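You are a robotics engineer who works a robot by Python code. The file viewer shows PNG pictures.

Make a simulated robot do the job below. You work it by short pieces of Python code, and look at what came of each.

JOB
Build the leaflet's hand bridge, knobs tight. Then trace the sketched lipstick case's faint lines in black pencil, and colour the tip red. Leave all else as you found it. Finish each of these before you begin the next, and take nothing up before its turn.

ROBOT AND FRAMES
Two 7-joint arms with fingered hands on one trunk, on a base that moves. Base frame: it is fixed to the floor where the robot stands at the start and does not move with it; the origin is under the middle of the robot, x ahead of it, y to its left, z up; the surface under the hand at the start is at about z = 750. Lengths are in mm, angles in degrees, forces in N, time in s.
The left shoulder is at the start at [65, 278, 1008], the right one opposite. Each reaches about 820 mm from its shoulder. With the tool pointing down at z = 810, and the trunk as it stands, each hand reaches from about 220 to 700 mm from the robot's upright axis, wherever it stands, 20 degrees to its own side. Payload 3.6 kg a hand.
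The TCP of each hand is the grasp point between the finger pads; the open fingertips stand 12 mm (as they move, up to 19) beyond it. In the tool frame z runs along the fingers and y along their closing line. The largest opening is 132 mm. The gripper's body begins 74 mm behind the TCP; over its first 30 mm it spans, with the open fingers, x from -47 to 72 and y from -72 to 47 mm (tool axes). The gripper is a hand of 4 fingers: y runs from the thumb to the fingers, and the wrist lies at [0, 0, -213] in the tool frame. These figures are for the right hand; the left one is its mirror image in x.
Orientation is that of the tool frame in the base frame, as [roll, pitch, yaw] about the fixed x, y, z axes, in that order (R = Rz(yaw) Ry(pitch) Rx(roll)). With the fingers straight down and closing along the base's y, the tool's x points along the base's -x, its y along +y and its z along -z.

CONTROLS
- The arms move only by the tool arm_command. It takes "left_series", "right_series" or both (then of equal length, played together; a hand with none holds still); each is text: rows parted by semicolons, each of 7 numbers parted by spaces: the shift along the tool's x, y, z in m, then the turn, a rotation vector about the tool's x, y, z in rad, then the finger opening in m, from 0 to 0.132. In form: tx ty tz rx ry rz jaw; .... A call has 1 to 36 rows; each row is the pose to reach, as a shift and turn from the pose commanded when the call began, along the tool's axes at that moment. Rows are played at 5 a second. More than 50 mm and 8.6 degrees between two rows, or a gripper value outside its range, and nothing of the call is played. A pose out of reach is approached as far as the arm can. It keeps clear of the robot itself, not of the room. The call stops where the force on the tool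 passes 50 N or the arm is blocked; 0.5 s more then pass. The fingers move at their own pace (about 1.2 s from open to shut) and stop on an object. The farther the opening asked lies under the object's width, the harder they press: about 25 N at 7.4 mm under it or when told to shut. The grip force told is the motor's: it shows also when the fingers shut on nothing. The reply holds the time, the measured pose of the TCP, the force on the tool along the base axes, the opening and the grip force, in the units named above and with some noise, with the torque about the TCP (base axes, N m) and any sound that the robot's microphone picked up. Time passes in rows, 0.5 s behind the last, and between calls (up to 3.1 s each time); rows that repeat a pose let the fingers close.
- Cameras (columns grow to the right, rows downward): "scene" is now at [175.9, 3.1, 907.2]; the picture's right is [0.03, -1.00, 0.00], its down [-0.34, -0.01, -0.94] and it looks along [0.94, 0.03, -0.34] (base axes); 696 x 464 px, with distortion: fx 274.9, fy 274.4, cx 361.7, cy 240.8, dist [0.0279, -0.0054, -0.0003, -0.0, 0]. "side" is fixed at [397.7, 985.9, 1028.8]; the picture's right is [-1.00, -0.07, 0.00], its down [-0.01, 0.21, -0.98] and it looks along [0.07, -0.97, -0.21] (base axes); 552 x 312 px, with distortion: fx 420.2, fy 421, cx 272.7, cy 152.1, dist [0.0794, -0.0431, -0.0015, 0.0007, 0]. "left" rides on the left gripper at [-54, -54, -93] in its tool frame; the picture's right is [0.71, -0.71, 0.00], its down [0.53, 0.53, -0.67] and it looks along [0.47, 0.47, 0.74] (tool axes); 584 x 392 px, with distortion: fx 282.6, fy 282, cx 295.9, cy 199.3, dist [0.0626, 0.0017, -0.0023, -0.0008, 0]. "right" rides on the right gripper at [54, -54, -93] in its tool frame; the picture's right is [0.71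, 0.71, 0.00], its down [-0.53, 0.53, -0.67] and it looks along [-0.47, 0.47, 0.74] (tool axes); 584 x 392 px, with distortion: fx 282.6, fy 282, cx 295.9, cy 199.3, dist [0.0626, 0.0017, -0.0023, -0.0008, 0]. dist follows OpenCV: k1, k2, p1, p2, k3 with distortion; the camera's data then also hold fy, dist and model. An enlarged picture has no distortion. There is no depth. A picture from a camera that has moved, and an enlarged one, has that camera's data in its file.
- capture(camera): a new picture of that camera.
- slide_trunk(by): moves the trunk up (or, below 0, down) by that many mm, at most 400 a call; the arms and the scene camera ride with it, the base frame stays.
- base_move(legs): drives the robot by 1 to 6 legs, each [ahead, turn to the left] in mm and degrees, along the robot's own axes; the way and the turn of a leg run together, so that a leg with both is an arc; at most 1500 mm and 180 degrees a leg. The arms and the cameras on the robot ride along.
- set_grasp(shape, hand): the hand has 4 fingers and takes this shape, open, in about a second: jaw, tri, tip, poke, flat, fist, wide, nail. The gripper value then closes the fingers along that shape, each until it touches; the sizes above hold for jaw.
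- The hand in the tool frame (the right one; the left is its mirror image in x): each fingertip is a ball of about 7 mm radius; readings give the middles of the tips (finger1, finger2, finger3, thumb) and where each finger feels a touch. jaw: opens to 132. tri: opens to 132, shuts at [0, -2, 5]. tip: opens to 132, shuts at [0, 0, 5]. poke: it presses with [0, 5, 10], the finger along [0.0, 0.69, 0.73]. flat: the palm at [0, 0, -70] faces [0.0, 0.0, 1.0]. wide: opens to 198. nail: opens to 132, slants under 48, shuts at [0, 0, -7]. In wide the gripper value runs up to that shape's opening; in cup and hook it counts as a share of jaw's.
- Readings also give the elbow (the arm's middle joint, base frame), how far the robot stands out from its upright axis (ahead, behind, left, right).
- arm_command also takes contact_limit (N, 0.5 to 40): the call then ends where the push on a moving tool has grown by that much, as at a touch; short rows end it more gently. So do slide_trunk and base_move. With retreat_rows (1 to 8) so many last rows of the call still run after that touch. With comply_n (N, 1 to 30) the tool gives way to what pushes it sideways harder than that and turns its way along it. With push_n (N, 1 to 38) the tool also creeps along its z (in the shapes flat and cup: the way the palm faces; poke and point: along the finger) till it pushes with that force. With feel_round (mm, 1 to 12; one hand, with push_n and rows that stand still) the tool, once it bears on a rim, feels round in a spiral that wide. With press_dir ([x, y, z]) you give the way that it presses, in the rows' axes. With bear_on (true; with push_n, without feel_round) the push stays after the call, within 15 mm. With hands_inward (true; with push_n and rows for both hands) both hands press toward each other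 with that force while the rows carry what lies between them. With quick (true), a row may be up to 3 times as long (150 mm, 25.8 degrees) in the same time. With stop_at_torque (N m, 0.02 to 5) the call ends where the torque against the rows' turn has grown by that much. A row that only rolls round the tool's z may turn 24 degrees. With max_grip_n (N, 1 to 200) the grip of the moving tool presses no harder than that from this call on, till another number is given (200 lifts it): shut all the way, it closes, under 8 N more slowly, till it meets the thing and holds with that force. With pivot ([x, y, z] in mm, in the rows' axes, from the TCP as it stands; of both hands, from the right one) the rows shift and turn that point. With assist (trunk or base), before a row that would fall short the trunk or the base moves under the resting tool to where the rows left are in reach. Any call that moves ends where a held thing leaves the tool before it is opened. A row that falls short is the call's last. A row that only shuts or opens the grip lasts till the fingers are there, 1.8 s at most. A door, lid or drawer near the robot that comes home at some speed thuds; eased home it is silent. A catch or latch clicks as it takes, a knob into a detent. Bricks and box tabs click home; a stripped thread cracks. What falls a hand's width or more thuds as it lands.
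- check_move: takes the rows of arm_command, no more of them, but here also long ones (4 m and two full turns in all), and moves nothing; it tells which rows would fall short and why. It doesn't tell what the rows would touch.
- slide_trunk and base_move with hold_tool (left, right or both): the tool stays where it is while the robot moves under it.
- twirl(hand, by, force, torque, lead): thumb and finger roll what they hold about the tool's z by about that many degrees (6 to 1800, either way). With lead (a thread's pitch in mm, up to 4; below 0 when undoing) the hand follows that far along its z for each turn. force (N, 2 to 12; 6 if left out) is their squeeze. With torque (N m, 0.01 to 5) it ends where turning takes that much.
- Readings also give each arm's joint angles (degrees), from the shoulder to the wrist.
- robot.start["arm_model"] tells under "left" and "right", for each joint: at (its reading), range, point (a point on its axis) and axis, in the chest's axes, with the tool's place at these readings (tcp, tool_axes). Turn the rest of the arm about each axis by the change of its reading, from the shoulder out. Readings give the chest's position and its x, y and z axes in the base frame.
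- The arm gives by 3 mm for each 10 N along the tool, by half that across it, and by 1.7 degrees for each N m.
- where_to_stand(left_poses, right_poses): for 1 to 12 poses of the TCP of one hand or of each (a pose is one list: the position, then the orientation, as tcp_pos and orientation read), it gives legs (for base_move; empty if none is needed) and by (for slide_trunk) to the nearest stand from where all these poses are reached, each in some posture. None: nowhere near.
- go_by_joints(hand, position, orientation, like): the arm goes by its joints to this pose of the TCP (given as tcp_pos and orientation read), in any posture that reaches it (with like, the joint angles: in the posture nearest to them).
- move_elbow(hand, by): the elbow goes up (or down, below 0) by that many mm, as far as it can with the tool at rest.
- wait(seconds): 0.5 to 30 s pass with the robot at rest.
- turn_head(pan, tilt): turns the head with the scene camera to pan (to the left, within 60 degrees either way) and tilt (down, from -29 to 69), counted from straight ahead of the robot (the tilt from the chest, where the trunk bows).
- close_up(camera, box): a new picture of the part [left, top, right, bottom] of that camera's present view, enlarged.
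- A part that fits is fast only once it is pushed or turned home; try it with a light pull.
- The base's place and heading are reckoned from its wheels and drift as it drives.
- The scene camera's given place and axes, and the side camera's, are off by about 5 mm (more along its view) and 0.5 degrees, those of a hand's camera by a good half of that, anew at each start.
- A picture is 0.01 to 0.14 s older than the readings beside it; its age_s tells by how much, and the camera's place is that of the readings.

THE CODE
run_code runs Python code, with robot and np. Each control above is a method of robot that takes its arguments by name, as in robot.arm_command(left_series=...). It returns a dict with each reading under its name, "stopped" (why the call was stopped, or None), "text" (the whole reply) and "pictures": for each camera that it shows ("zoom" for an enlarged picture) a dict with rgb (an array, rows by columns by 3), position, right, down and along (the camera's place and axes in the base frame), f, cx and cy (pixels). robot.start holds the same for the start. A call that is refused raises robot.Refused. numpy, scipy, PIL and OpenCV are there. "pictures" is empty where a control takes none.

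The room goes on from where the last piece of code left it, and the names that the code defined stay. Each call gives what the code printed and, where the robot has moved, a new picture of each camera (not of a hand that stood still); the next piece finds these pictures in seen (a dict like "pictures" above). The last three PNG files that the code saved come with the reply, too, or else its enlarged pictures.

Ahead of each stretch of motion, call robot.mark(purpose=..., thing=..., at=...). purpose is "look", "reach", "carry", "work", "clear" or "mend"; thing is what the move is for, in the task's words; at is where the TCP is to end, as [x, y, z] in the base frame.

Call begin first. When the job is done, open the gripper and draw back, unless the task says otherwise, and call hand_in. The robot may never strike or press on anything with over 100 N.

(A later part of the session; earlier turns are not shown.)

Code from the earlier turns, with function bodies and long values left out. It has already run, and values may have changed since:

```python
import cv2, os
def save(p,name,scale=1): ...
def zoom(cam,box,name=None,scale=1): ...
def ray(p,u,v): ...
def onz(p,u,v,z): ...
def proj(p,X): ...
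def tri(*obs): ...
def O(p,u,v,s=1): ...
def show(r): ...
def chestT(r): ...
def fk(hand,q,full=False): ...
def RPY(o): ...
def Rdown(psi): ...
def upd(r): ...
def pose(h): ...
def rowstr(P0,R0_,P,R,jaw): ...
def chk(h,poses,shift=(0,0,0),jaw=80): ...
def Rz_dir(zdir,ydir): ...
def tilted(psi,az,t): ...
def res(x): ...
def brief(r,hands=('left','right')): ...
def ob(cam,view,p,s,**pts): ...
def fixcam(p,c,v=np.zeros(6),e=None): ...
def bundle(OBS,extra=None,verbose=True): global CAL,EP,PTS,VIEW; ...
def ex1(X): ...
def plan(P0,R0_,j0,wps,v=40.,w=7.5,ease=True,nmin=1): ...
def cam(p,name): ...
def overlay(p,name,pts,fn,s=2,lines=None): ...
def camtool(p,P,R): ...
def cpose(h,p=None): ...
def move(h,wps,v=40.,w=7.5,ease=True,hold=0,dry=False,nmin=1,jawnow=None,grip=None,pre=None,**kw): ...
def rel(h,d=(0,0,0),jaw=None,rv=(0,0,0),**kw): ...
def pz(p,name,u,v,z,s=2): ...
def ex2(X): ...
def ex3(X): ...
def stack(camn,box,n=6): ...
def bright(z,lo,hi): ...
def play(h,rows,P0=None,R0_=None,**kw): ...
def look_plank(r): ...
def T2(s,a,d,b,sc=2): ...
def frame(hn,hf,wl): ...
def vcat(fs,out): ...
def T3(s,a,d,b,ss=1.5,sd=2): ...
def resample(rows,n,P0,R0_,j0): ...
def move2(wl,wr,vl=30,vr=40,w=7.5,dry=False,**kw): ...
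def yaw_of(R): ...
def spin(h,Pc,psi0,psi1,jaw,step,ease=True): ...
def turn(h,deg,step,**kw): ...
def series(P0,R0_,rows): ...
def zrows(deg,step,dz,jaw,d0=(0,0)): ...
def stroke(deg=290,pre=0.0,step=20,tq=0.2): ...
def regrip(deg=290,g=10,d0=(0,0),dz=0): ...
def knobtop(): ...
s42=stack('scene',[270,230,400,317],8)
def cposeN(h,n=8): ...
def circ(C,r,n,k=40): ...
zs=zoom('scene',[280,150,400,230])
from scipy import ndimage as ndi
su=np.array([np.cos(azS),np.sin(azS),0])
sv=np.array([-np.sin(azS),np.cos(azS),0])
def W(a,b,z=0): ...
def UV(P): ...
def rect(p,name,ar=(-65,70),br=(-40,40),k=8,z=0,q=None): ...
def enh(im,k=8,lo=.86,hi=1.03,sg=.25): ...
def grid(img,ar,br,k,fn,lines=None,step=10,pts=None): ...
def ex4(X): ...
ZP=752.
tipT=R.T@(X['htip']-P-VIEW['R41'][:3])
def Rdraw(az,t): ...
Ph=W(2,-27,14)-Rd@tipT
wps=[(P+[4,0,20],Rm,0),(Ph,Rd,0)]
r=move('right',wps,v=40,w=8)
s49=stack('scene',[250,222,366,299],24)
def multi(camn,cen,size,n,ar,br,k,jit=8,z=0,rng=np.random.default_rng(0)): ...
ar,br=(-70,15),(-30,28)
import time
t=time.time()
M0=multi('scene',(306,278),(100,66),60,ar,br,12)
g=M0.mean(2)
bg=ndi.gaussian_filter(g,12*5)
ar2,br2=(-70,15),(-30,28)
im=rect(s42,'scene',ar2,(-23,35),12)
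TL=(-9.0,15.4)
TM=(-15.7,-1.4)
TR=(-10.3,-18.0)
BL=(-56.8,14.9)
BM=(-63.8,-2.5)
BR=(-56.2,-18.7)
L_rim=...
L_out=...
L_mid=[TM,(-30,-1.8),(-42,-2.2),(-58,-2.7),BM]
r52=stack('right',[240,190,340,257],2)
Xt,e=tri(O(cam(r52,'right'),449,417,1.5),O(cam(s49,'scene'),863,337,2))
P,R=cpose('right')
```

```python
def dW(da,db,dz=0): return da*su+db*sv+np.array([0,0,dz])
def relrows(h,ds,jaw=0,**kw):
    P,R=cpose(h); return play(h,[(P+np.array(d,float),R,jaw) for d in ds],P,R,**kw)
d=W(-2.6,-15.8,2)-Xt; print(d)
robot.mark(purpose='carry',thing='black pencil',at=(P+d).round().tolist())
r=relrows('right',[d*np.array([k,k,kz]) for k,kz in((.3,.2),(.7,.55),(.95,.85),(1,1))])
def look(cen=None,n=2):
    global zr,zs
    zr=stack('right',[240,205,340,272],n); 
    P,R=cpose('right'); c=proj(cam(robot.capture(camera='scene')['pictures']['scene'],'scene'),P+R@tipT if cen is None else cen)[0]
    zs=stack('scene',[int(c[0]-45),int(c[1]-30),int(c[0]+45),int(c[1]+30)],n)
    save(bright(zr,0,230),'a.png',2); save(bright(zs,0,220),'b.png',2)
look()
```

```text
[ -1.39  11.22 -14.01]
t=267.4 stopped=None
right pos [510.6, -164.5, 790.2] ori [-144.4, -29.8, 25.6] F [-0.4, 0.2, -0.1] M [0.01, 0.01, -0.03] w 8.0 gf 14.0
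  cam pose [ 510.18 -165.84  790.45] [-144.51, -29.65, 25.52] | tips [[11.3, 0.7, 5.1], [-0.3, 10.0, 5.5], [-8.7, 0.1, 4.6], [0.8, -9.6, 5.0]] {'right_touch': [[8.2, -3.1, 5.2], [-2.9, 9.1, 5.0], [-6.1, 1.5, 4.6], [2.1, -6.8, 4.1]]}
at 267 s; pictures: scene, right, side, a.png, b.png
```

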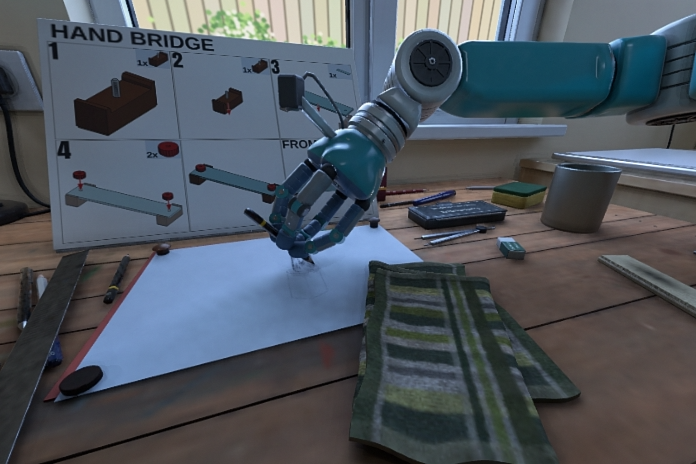

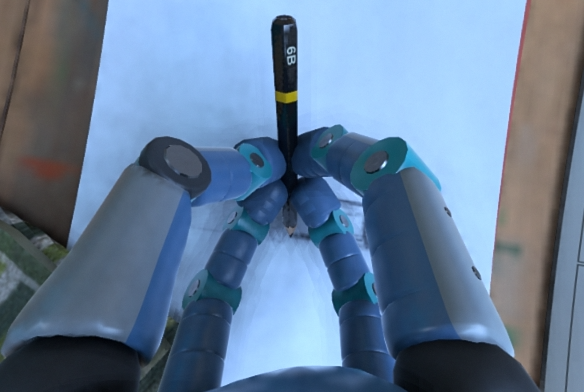

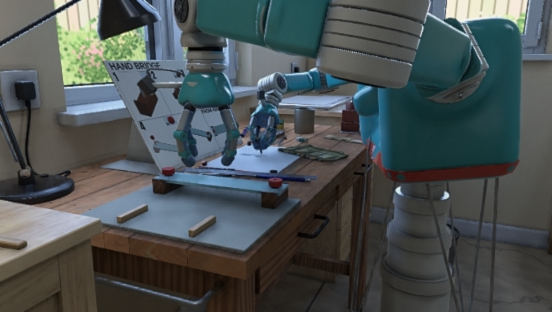

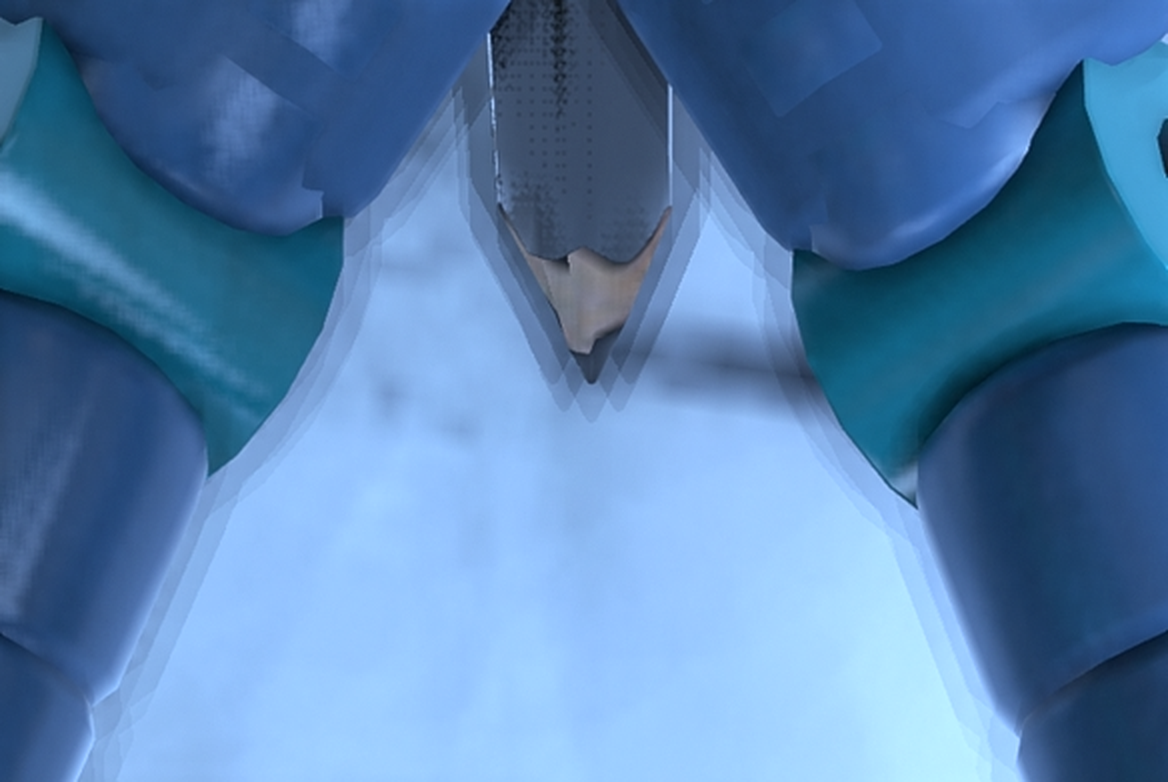

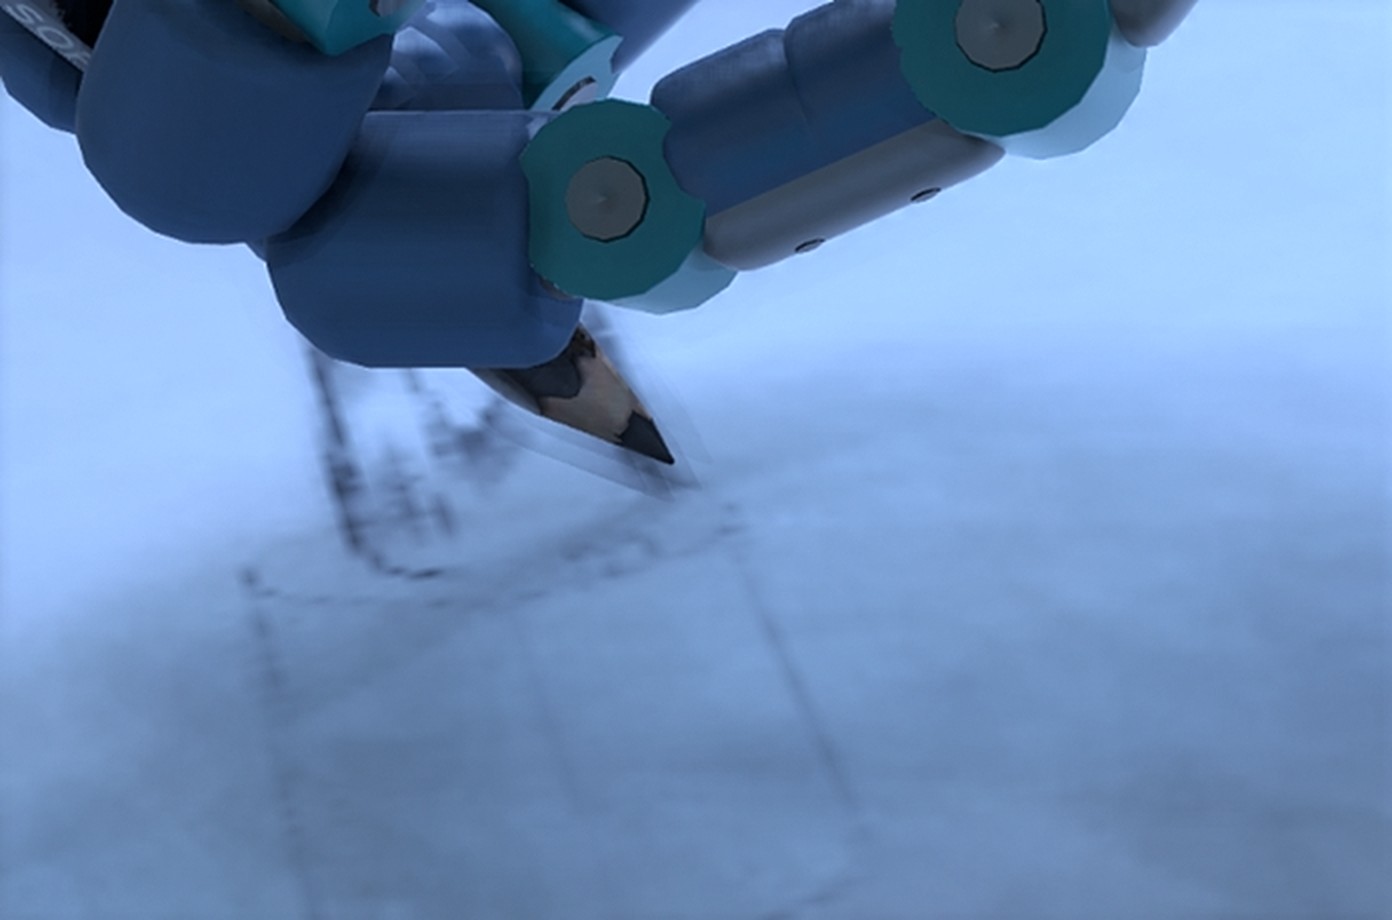

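```python
for n,uv,ref in (('TR',(387,395),(-9.9,-17.8)),('d',(460,428),(-6.7,-18.6)),('tip',(591,383),None)):
    print(n,UV(pz(zr,'right',*uv,ZP)).round(2),ref)
for n,uv in (('TR',(735,527)),('d',(731,509)),('TLd',(247,575)),('tip',(674,463))): print(n,UV(pz(zs,'scene',*uv,ZP)).round(2))
Xt,e=tri(O(cam(zr,'right'),591,383,2),O(cam(zs,'scene'),674,463,2)); P,R=cpose('right'); print(Xt,e,UV(Xt),R.T@(Xt-P))
a2,b2=(-25,15),(-30,-5)
im=rect(zr,'right',a2,b2,20); grid(enh(im,20,.85,1.03,.1),a2,b2,20,'a.png',[L_rim,L_out],step=5)
```

```text
TR [-12.23 -19.42] (-9.9, -17.8)
d [ -8.78 -20.26] (-6.7, -18.6)
tip [ -3.43 -17.25] None
TR [ -9.68 -18.5 ]
d [ -6.94 -18.7 ]
TLd [-6.07 15.94]
tip [  1.32 -15.85]
[ 506.44 -189.08  754.56] [0.9, 0.9] [ -3.32 -16.14] [-29.38  30.03   8.75]
at 267 s; pictures: a.png
```

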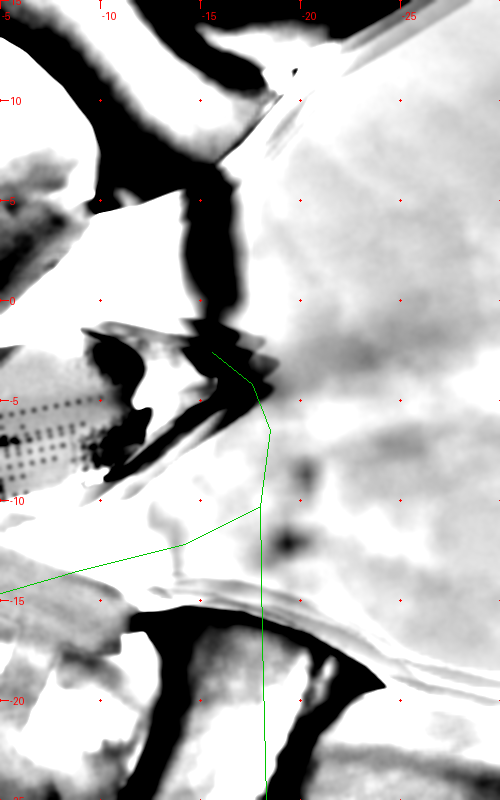

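```python
P,R=cpose('right')
robot.mark(purpose='work',thing="lipstick case's faint lines",at=(P+dW(-1.4,-.4,-1.5)).round().tolist())
r=relrows('right',[dW(-1.4,-.4,-.3)]+[dW(-1.4,-.4,-k) for k in np.arange(.7,4.1,.4)],contact_limit=1.0)
print(r.get('right_mean force'))
look()
```

```text
t=270.1 stopped=stopped in row 10 (right hand): the force on the tool changed by as much as was asked; the commanded pose now lies on the row's line, as far along as the tool got
right pos [508.9, -163.9, 787.3] ori [-144.4, -29.8, 25.6] F [0.5, 0.3, 1.2] M [-0.04, 0.01, -0.03] w 8.0 gf 14.1
  cam pose [ 507.96 -164.66  787.06] [-144.51, -29.74, 25.55] | tips [[11.3, 0.7, 5.1], [-0.3, 10.0, 5.5], [-8.7, 0.1, 4.6], [0.8, -9.6, 5.0]] {'right_touch': [[9.6, -3.2, 5.1], [-4.3, 9.3, 5.5], [-5.4, 1.8, 4.7], [1.6, -6.0, 4.7]]}
None
at 270 s; pictures: scene, side, a.png, b.png
```

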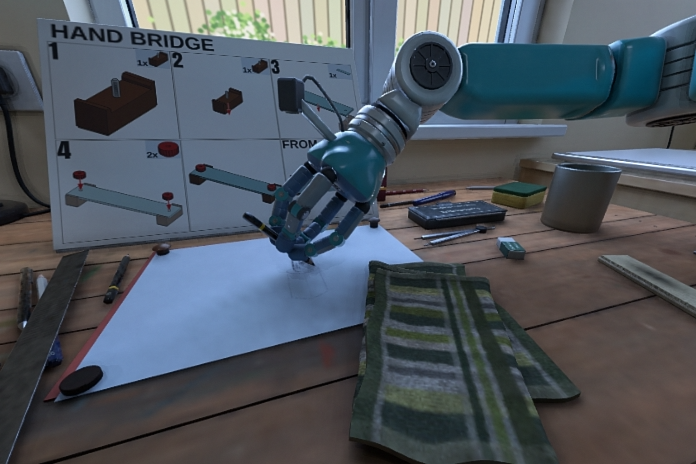

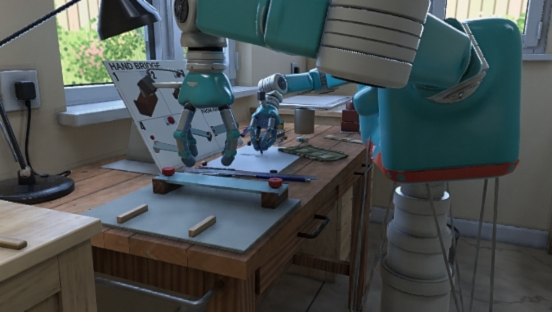

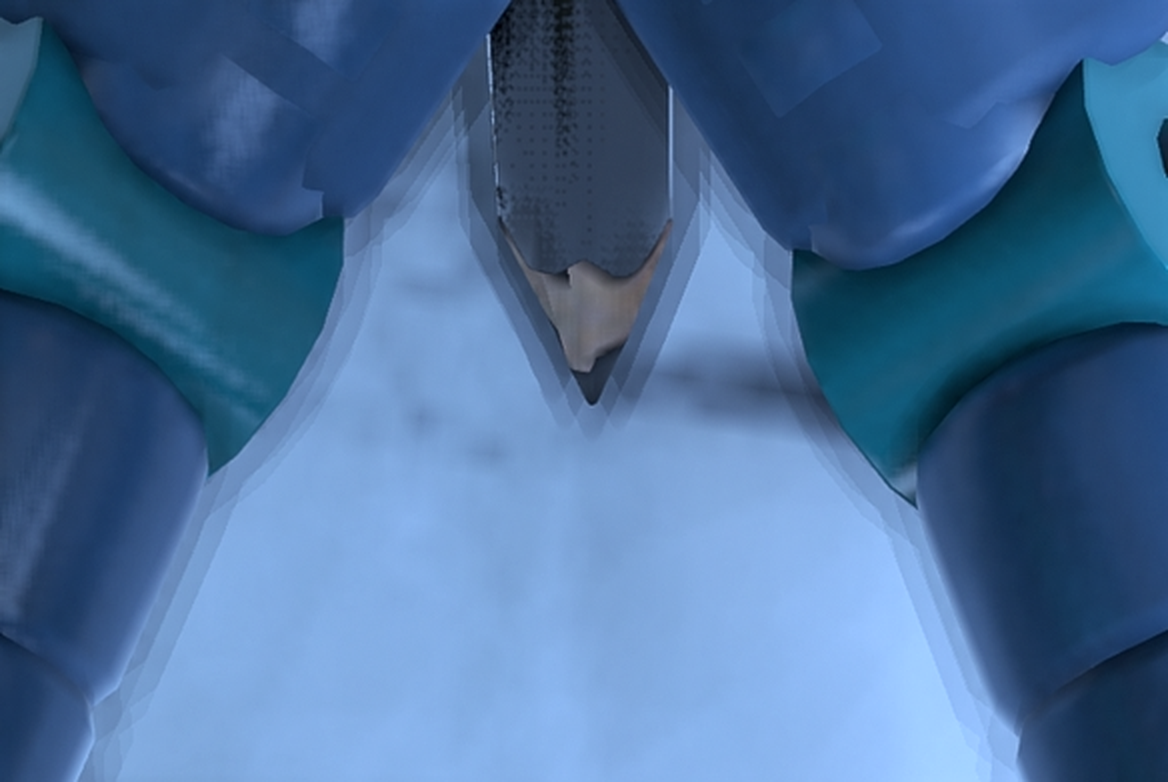

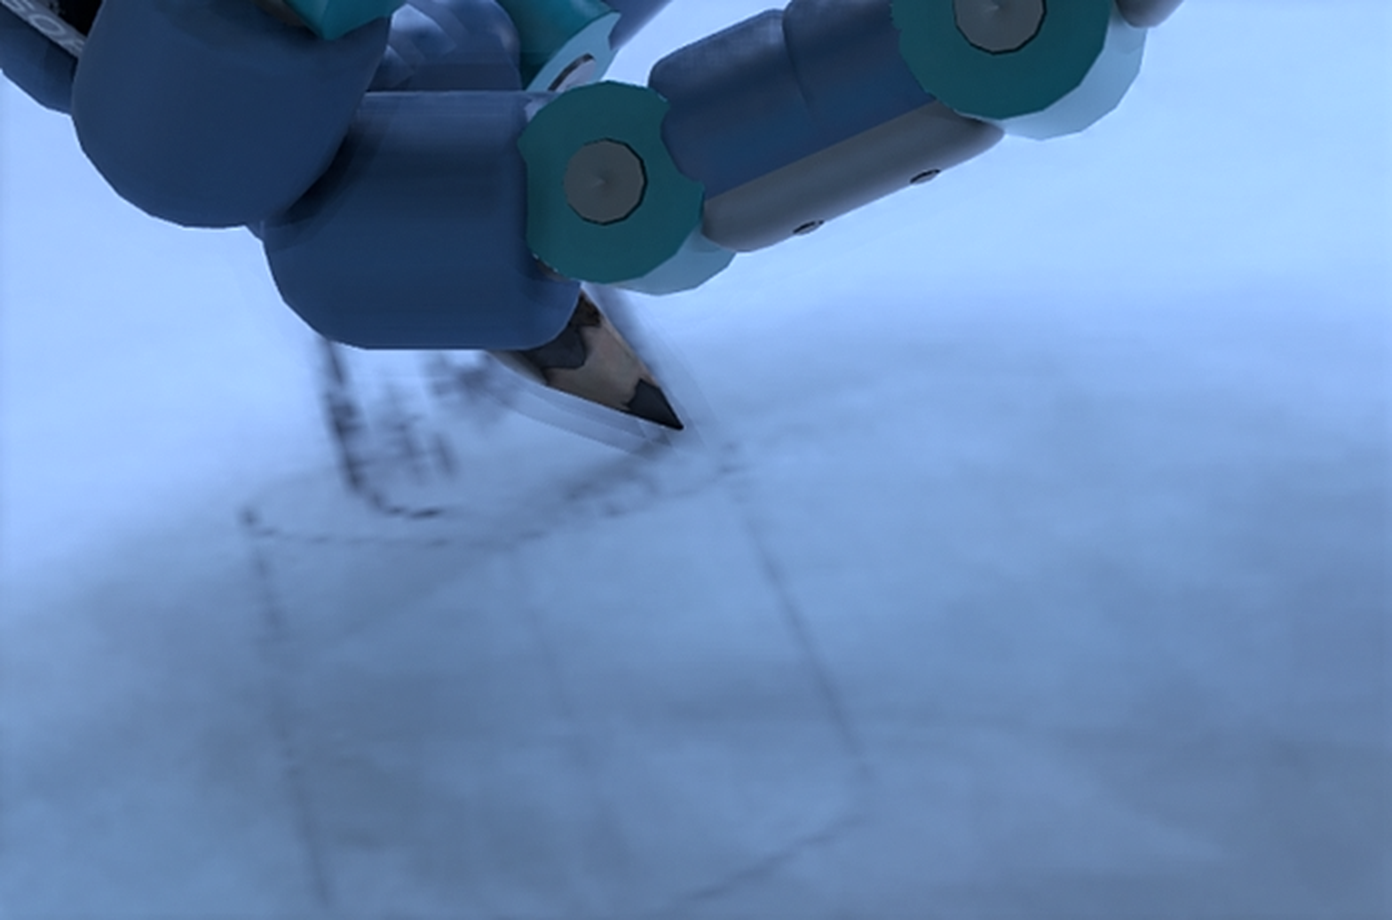

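```python
def resample(poly,step=2.,corner=35):
    poly=np.array(poly,float); 
    # split at sharp corners; ease at the ends of each part
    idx=[0]
    for i in range(1,len(poly)-1):
        u=poly[i]-poly[i-1];v=poly[i+1]-poly[i]
        if np.degrees(np.arccos(np.clip(u@v/np.linalg.norm(u)/np.linalg.norm(v),-1,1)))>corner: idx.append(i)
    idx.append(len(poly)-1); out=[]
    for i0,i1 in zip(idx[:-1],idx[1:]):
        q=poly[i0:i1+1]; S=np.concatenate([[0],np.cumsum(np.linalg.norm(np.diff(q,axis=0),axis=1))])
        n=max(2,int(np.ceil(S[-1]/step+1.1))); st=np.ones(n); st[0]=.6; st[-1]=.3
        for s_ in np.cumsum(st)/st.sum()*S[-1]: out.append([np.interp(s_,S,q[:,0]),np.interp(s_,S,q[:,1])])
    return np.array(out)
def stroke(h,cur,poly,F=1.5,step=2.,dry=False,pts=None,**kw):
    pts=resample([cur]+list(poly),step) if pts is None else pts
    print(len(pts),'rows')
    if dry: return pts
    P,R=cpose(h)
    return play(h,[(P+dW(*(q-np.array(cur))),R,0) for q in pts],P,R,push_n=F,press_dir=(R.T@[0,0,-1.]).round(4).tolist(),**kw)
ref0=stack('scene',[40,350,130,410],2); ref1=stack('scene',[330,200,420,260],2)
r=stroke('right',(-2.3,-15.5),L_rim[1:7],1.5,1.8)
print(r['text'][-400:])
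look()
```

```text
18 rows
t=274.0 stopped=None
right pos [501.1, -148.0, 785.3] ori [-144.6, -29.8, 25.5] F [-0.2, -0.9, 2.2] M [-0.05, 0.0, 0.02] w 8.0 gf 13.7
  cam pose [ 499.59 -147.49  786.32] [-144.73, -29.67, 25.65] | tips [[11.3, 0.7, 5.1], [-0.3, 10.0, 5.5], [-8.7, 0.1, 4.6], [0.8, -9.6, 5.0]] {'right_touch': [[9.5, -3.0, 4.9], [-3.1, 8.5, 5.0], [-6.1, 2.4, 5.8], [2.5, -5.8, 5.1]]}
1.3, -48.1, 112.4]
right_elbow: [323.0, -544.5, 946.8]
right joints allow a turn about the tool's z of: [60.0, -280.0]
trunk travel left (down, up): [-286.0, 390.0]
robot x, y, heading: [105.8, 0.9, -0.4]
stands out: [539.0, 254.0, 612.0, 608.0]
chest position: [129.7, 0.7, 1008.5]
chest axes: [[0.9942, -0.0011, -0.1071], [0.0011, 1.0, 0.0], [0.1071, -0.0001, 0.9942]]
head pan, tilt: [-38.0, 24.0]
at 274 s; pictures: scene, right, side, a.png, b.png
```

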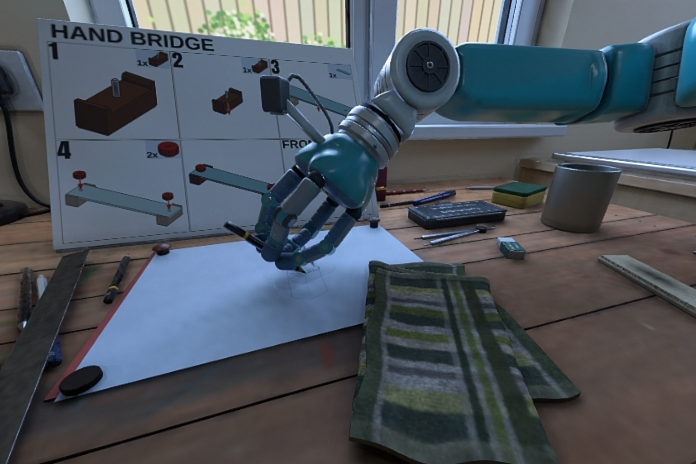

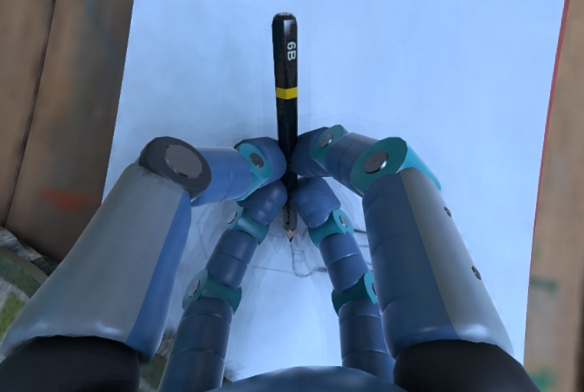

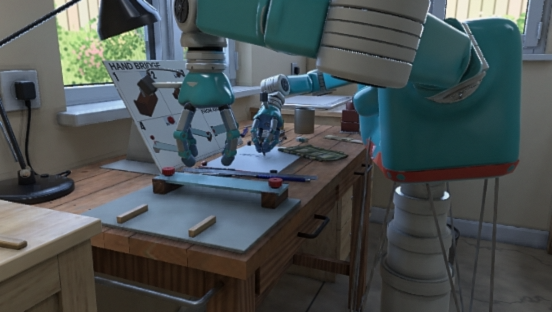

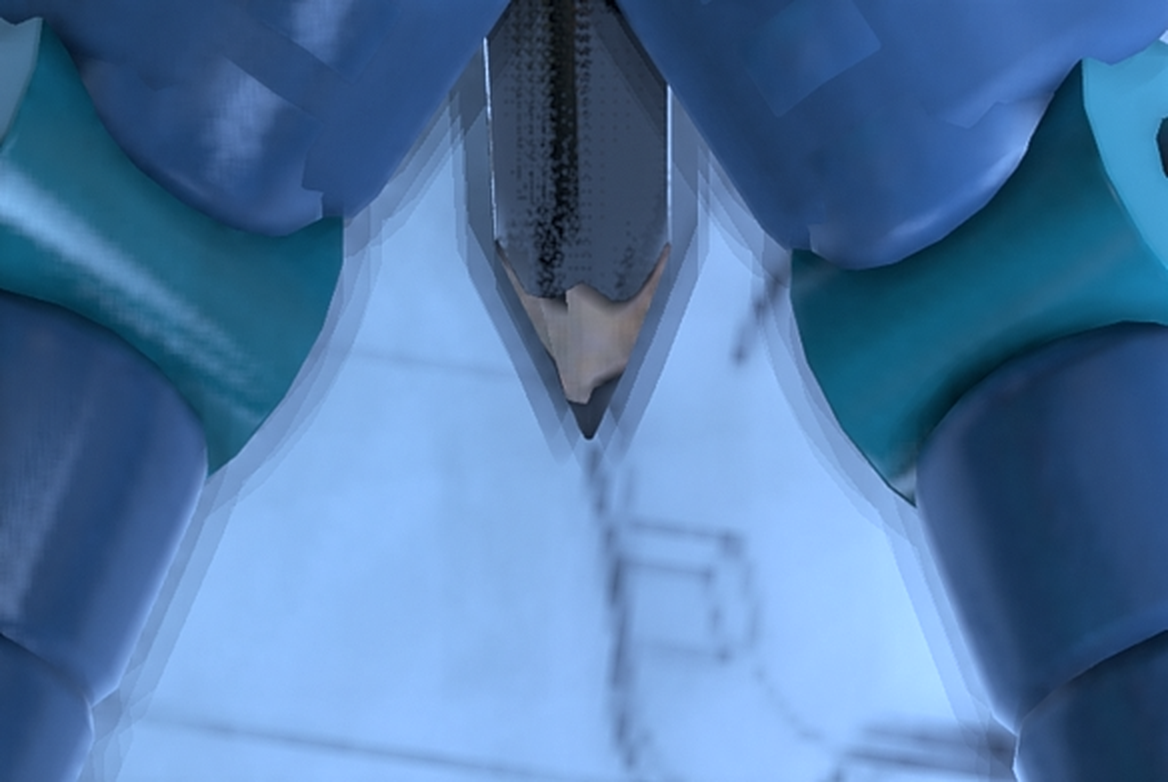

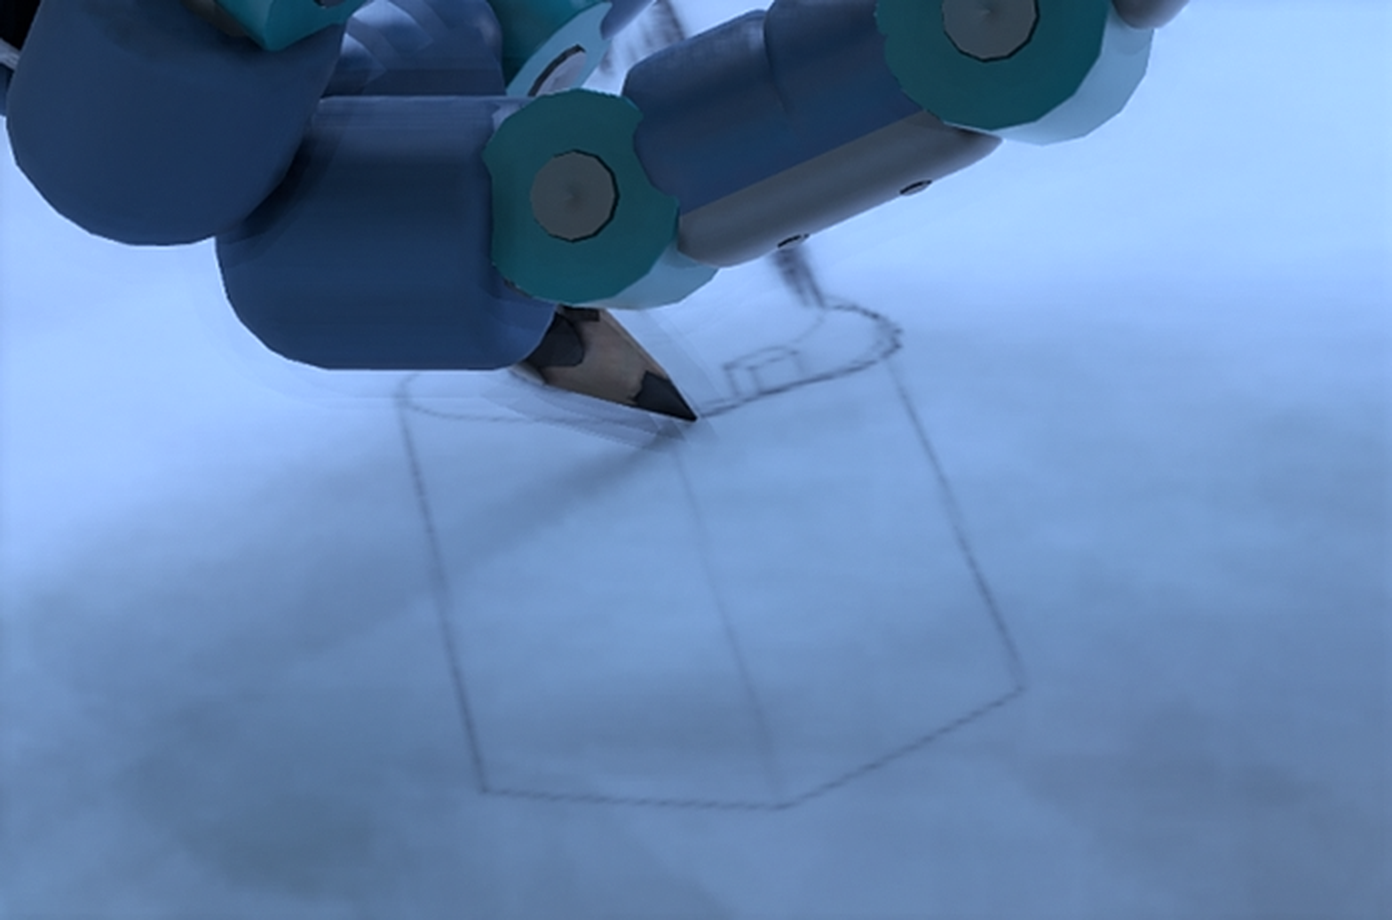

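```python
n0=stack('scene',[40,350,130,410],2); n1=stack('scene',[330,200,420,260],2)
def shift(a,b,roi=None):
    A=a['rgbf'].mean(2);B=b['rgbf'].mean(2)
    if roi: A=A[roi[1]:roi[3],roi[0]:roi[2]];B=B[roi[1]:roi[3],roi[0]:roi[2]]
    w=np.eye(2,3,dtype=np.float32); cc,w=cv2.findTransformECC(A.astype(np.float32),B.astype(np.float32),w,cv2.MOTION_TRANSLATION); return w[:,2].round(2),round(cc,3)
print(shift(ref0,n0,(100,80,520,400)),n0['f'])
save(np.vstack([bright(ref0,0,230),bright(n0,0,230)]),'c.png')
ar,br=(-70,15),(-30,28)
M1=multi('scene',(306,280),(80,53),10,ar,br,12,jit=4)
grid(enh(M1,12,.80,1.03,.1),ar,br,12,'a.png')
zr2=stack('right',[240,225,340,292],6); save(bright(zr2,60,230),'b.png',2)
```

```text
(array([-0.8 ,  0.39], dtype=float32), 1.0) 2131.6
at 274 s; pictures: c.png, a.png, b.png
```

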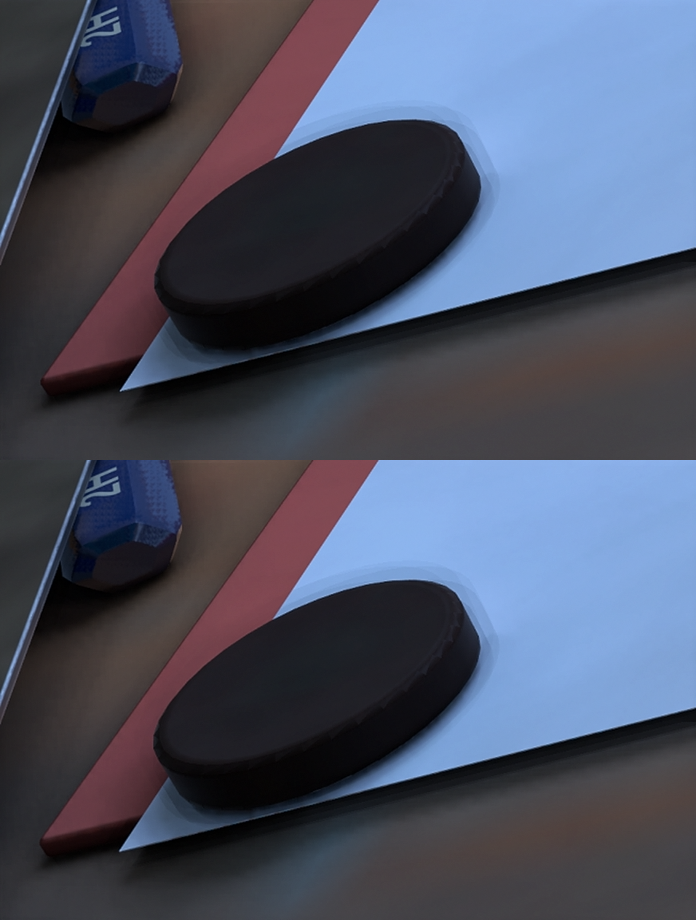

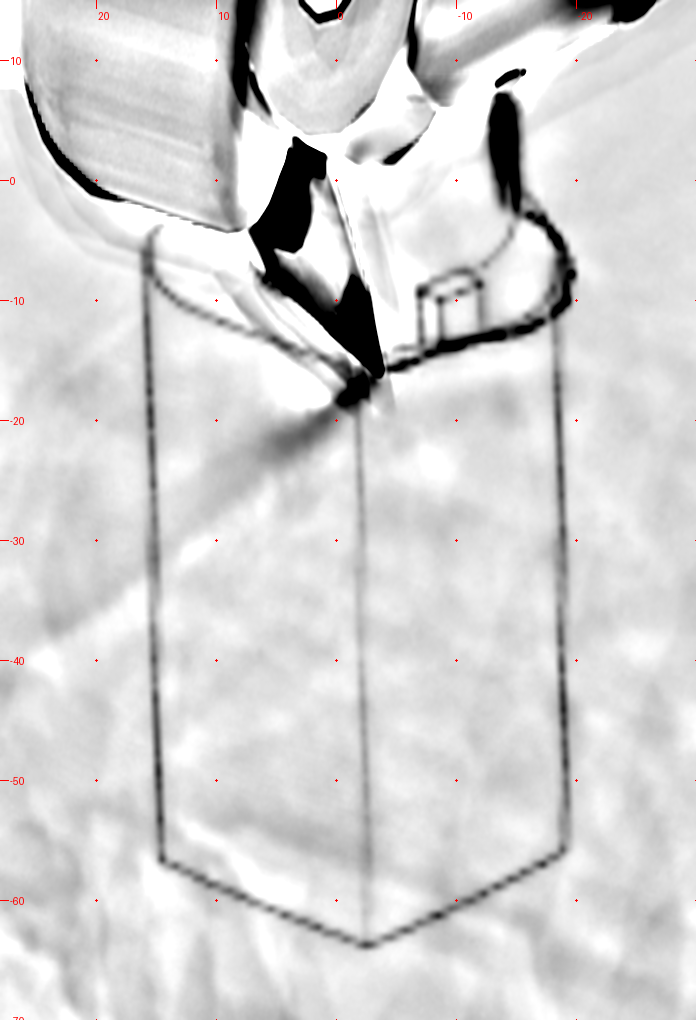

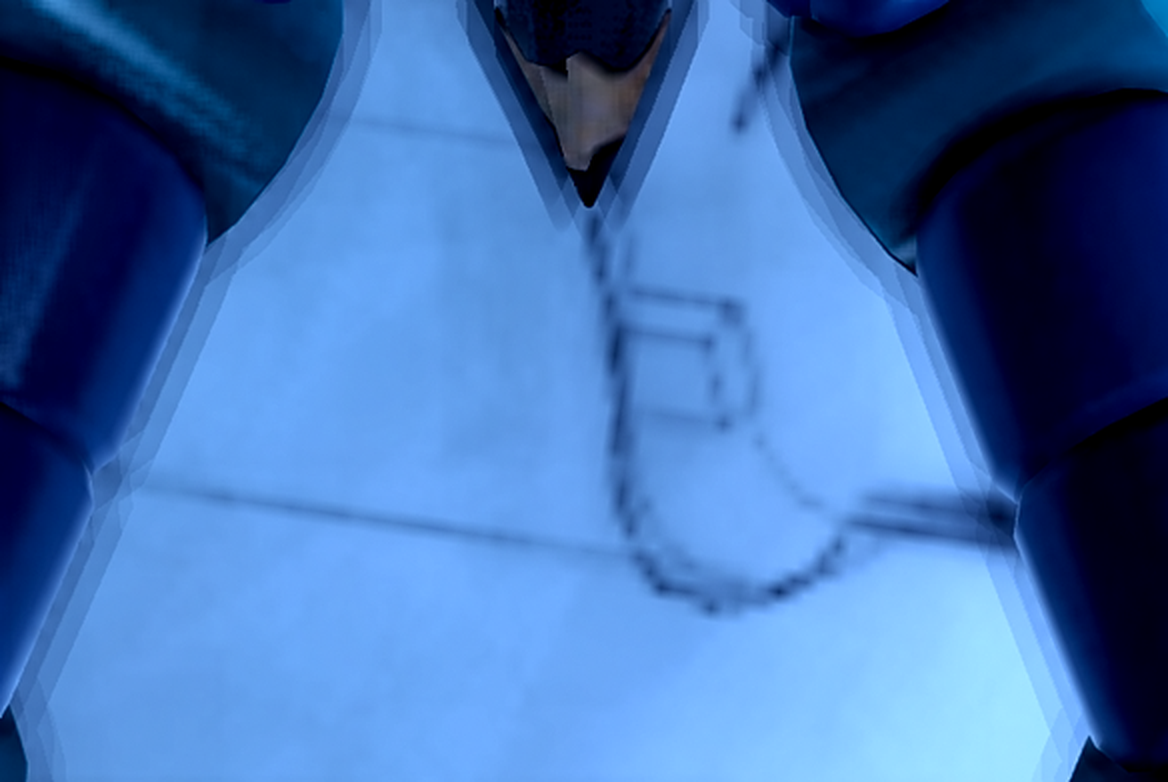

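```python
g=zr2['rgbf'].mean(2)
def prof(g,p0,p1,w=5):
    p0=np.array(p0,float)/2;p1=np.array(p1,float)/2;n=int(np.linalg.norm(p1-p0));d=(p1-p0)/n;nn=np.array([-d[1],d[0]])
    v=np.mean([ndi.map_coordinates(g,(p0+np.arange(n)[:,None]*d+k*nn)[:,::-1].T,order=1) for k in range(-w,w+1)],0); bg=np.linspace(v[:4].mean(),v[-4:].mean(),n)
    return round((v/bg).min(),2),round((1-v/bg).sum()/10.6,3)
print('mine',prof(g,(570,450),(670,450)),prof(g,(560,380),(660,380)),prof(g,(780,540),(820,620),2))
print('faint right edge',prof(g,(350,470),(345,560)),'mid',prof(g,(420,90),(415,170)),'notch',prof(g,(680,265),(677,318)),'arc',prof(g,(760,510),(810,450),2))
print('tube',prof(g,(950,460),(945,580)))
q=zr2; a2,b2=(-28,8),(-30,2)
im=rect(zr2,'right',a2,b2,25); grid(enh(im,25,.7,1.03,.06),a2,b2,25,'a.png',step=5)
print(UV(pz(zr2,'right',590,207,ZP)))
```

```text
mine (np.float64(0.75), np.float64(0.357)) (np.float64(0.75), np.float64(0.31)) (np.float64(0.7), np.float64(0.263))
faint right edge (np.float64(0.87), np.float64(0.087)) mid (np.float64(0.93), np.float64(0.07)) notch (np.float64(0.87), np.float64(0.091)) arc (np.float64(0.94), np.float64(0.06))
tube (np.float64(0.66), np.float64(0.803))
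[-19.02  -5.65]
at 274 s; pictures: a.png
```

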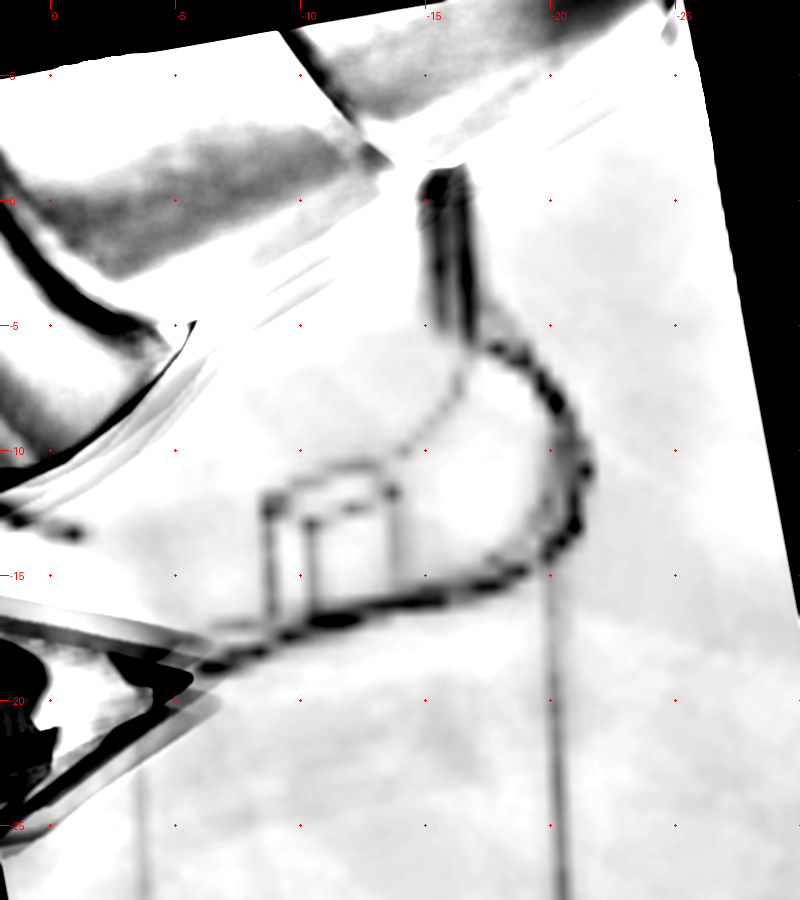

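```python
P,R=cpose('right')
robot.mark(purpose='work',thing="lipstick case's faint lines",at=(P+dW(1.7,.5,4.5)).round().tolist())
r=relrows('right',[dW(0,-.6,1.2),dW(0,-1.2,3),dW(1.2,0,4.5),dW(1.7,.5,4.5)])
look()
```

```text
t=275.2 stopped=None
right pos [502.6, -146.6, 790.9] ori [-144.6, -29.7, 25.5] F [-0.1, 0.3, 0.0] M [0.0, -0.01, 0.03] w 7.8 gf 14.2
  cam pose [ 501.45 -147.55  789.25] [-144.55, -29.71, 25.53] | tips [[11.3, 0.7, 5.1], [-0.3, 10.0, 5.5], [-9.0, -0.7, 3.5], [0.8, -9.6, 5.0]] {'right_touch': [[9.2, -3.4, 5.2], [-3.8, 9.1, 5.3], [-5.5, 1.9, 3.3], [2.0, -5.7, 4.6]]}
at 275 s; pictures: scene, right, side, a.png, b.png
```

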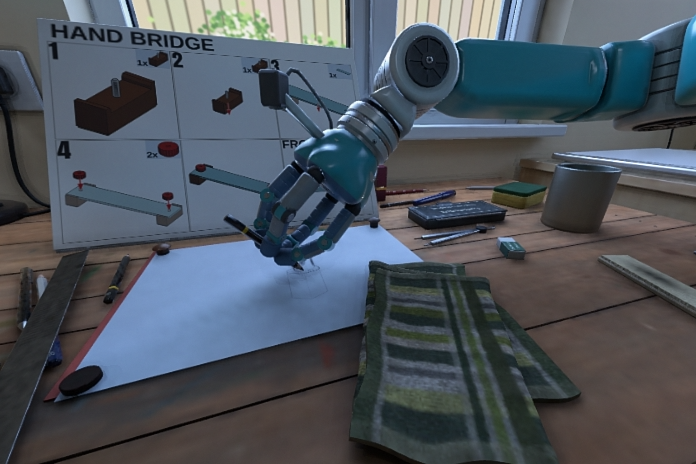

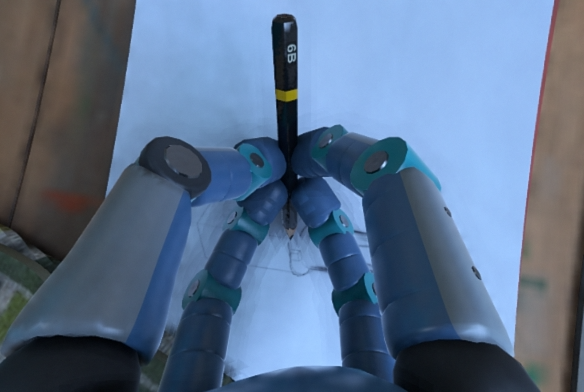

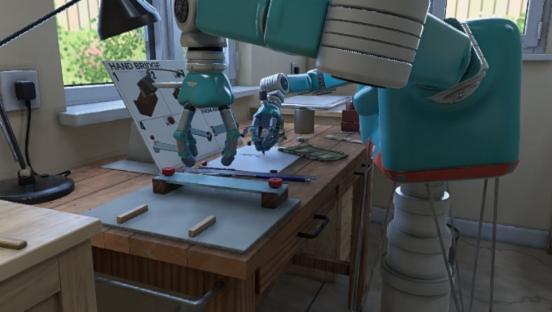

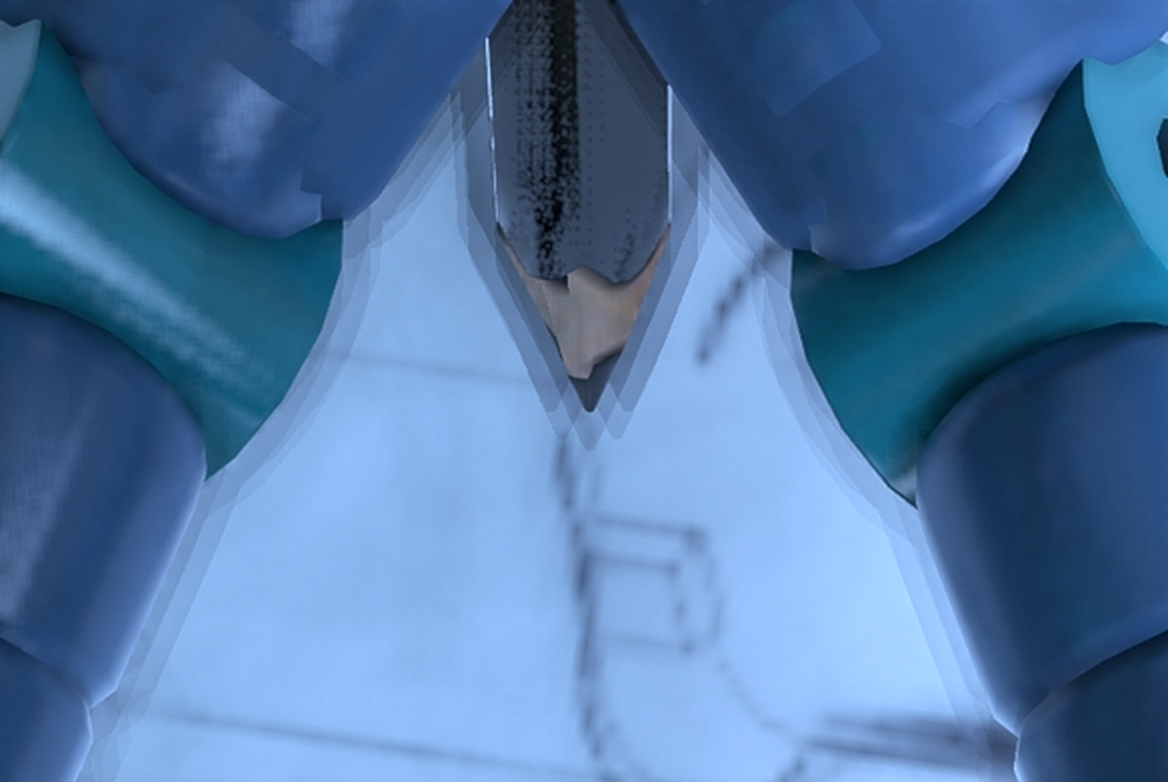

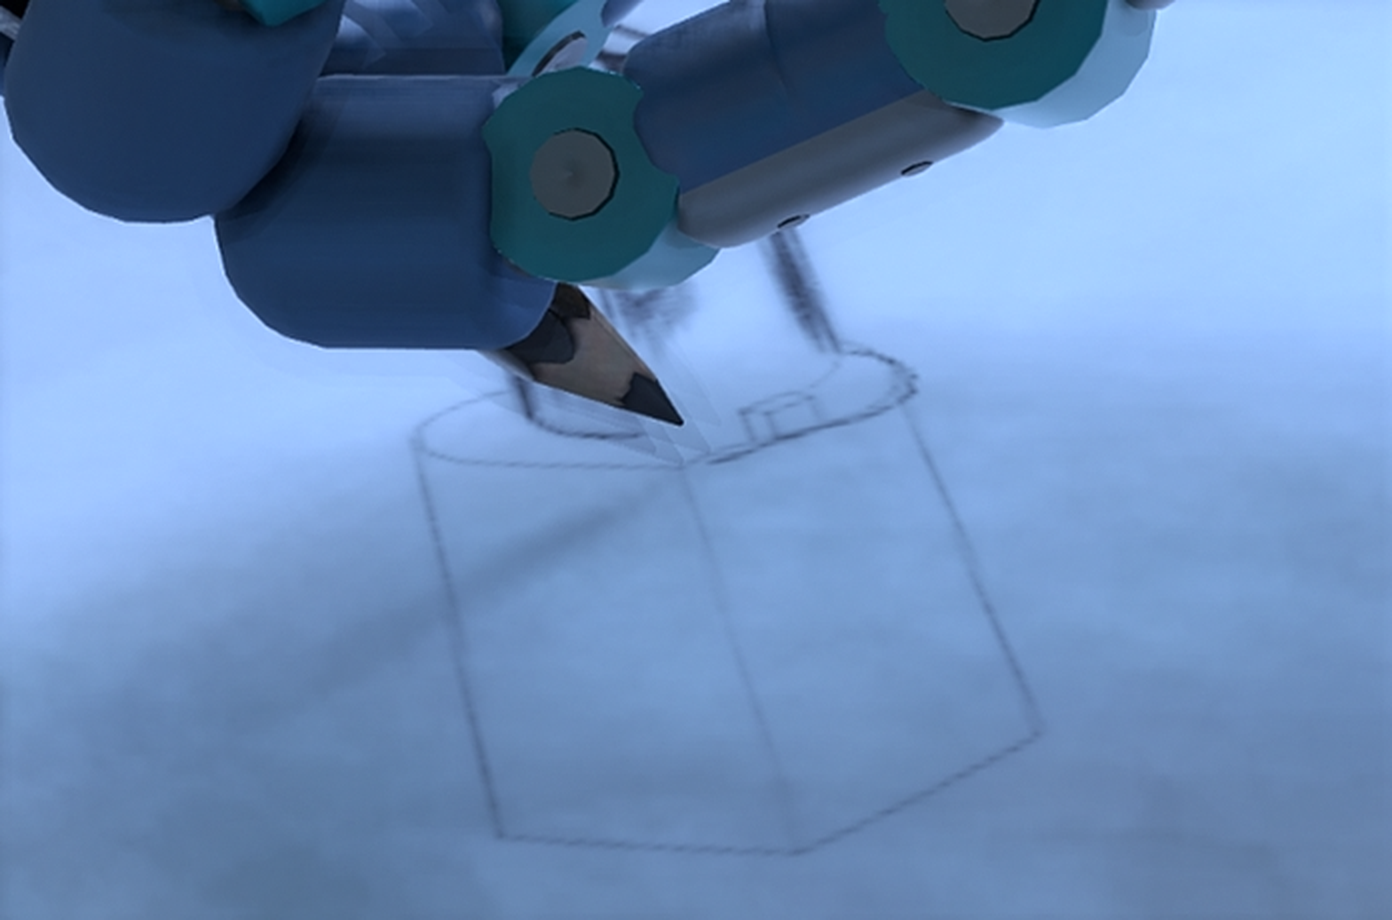

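```python
a3,b3=(-24,6),(-24,21)
M2=multi('scene',(303,271),(60,40),8,a3,b3,25,jit=3)
grid(enh(M2,25,.80,1.03,.08),a3,b3,25,'a.png',step=5)
zr2=stack('right',[250,225,330,279],6); 
a2,b2=(-28,8),(-26,4)
im=rect(zr2,'right',a2,b2,25); grid(enh(im,25,.7,1.03,.06),a2,b2,25,'b.png',step=5)
```

```text
at 275 s; pictures: a.png, b.png
```

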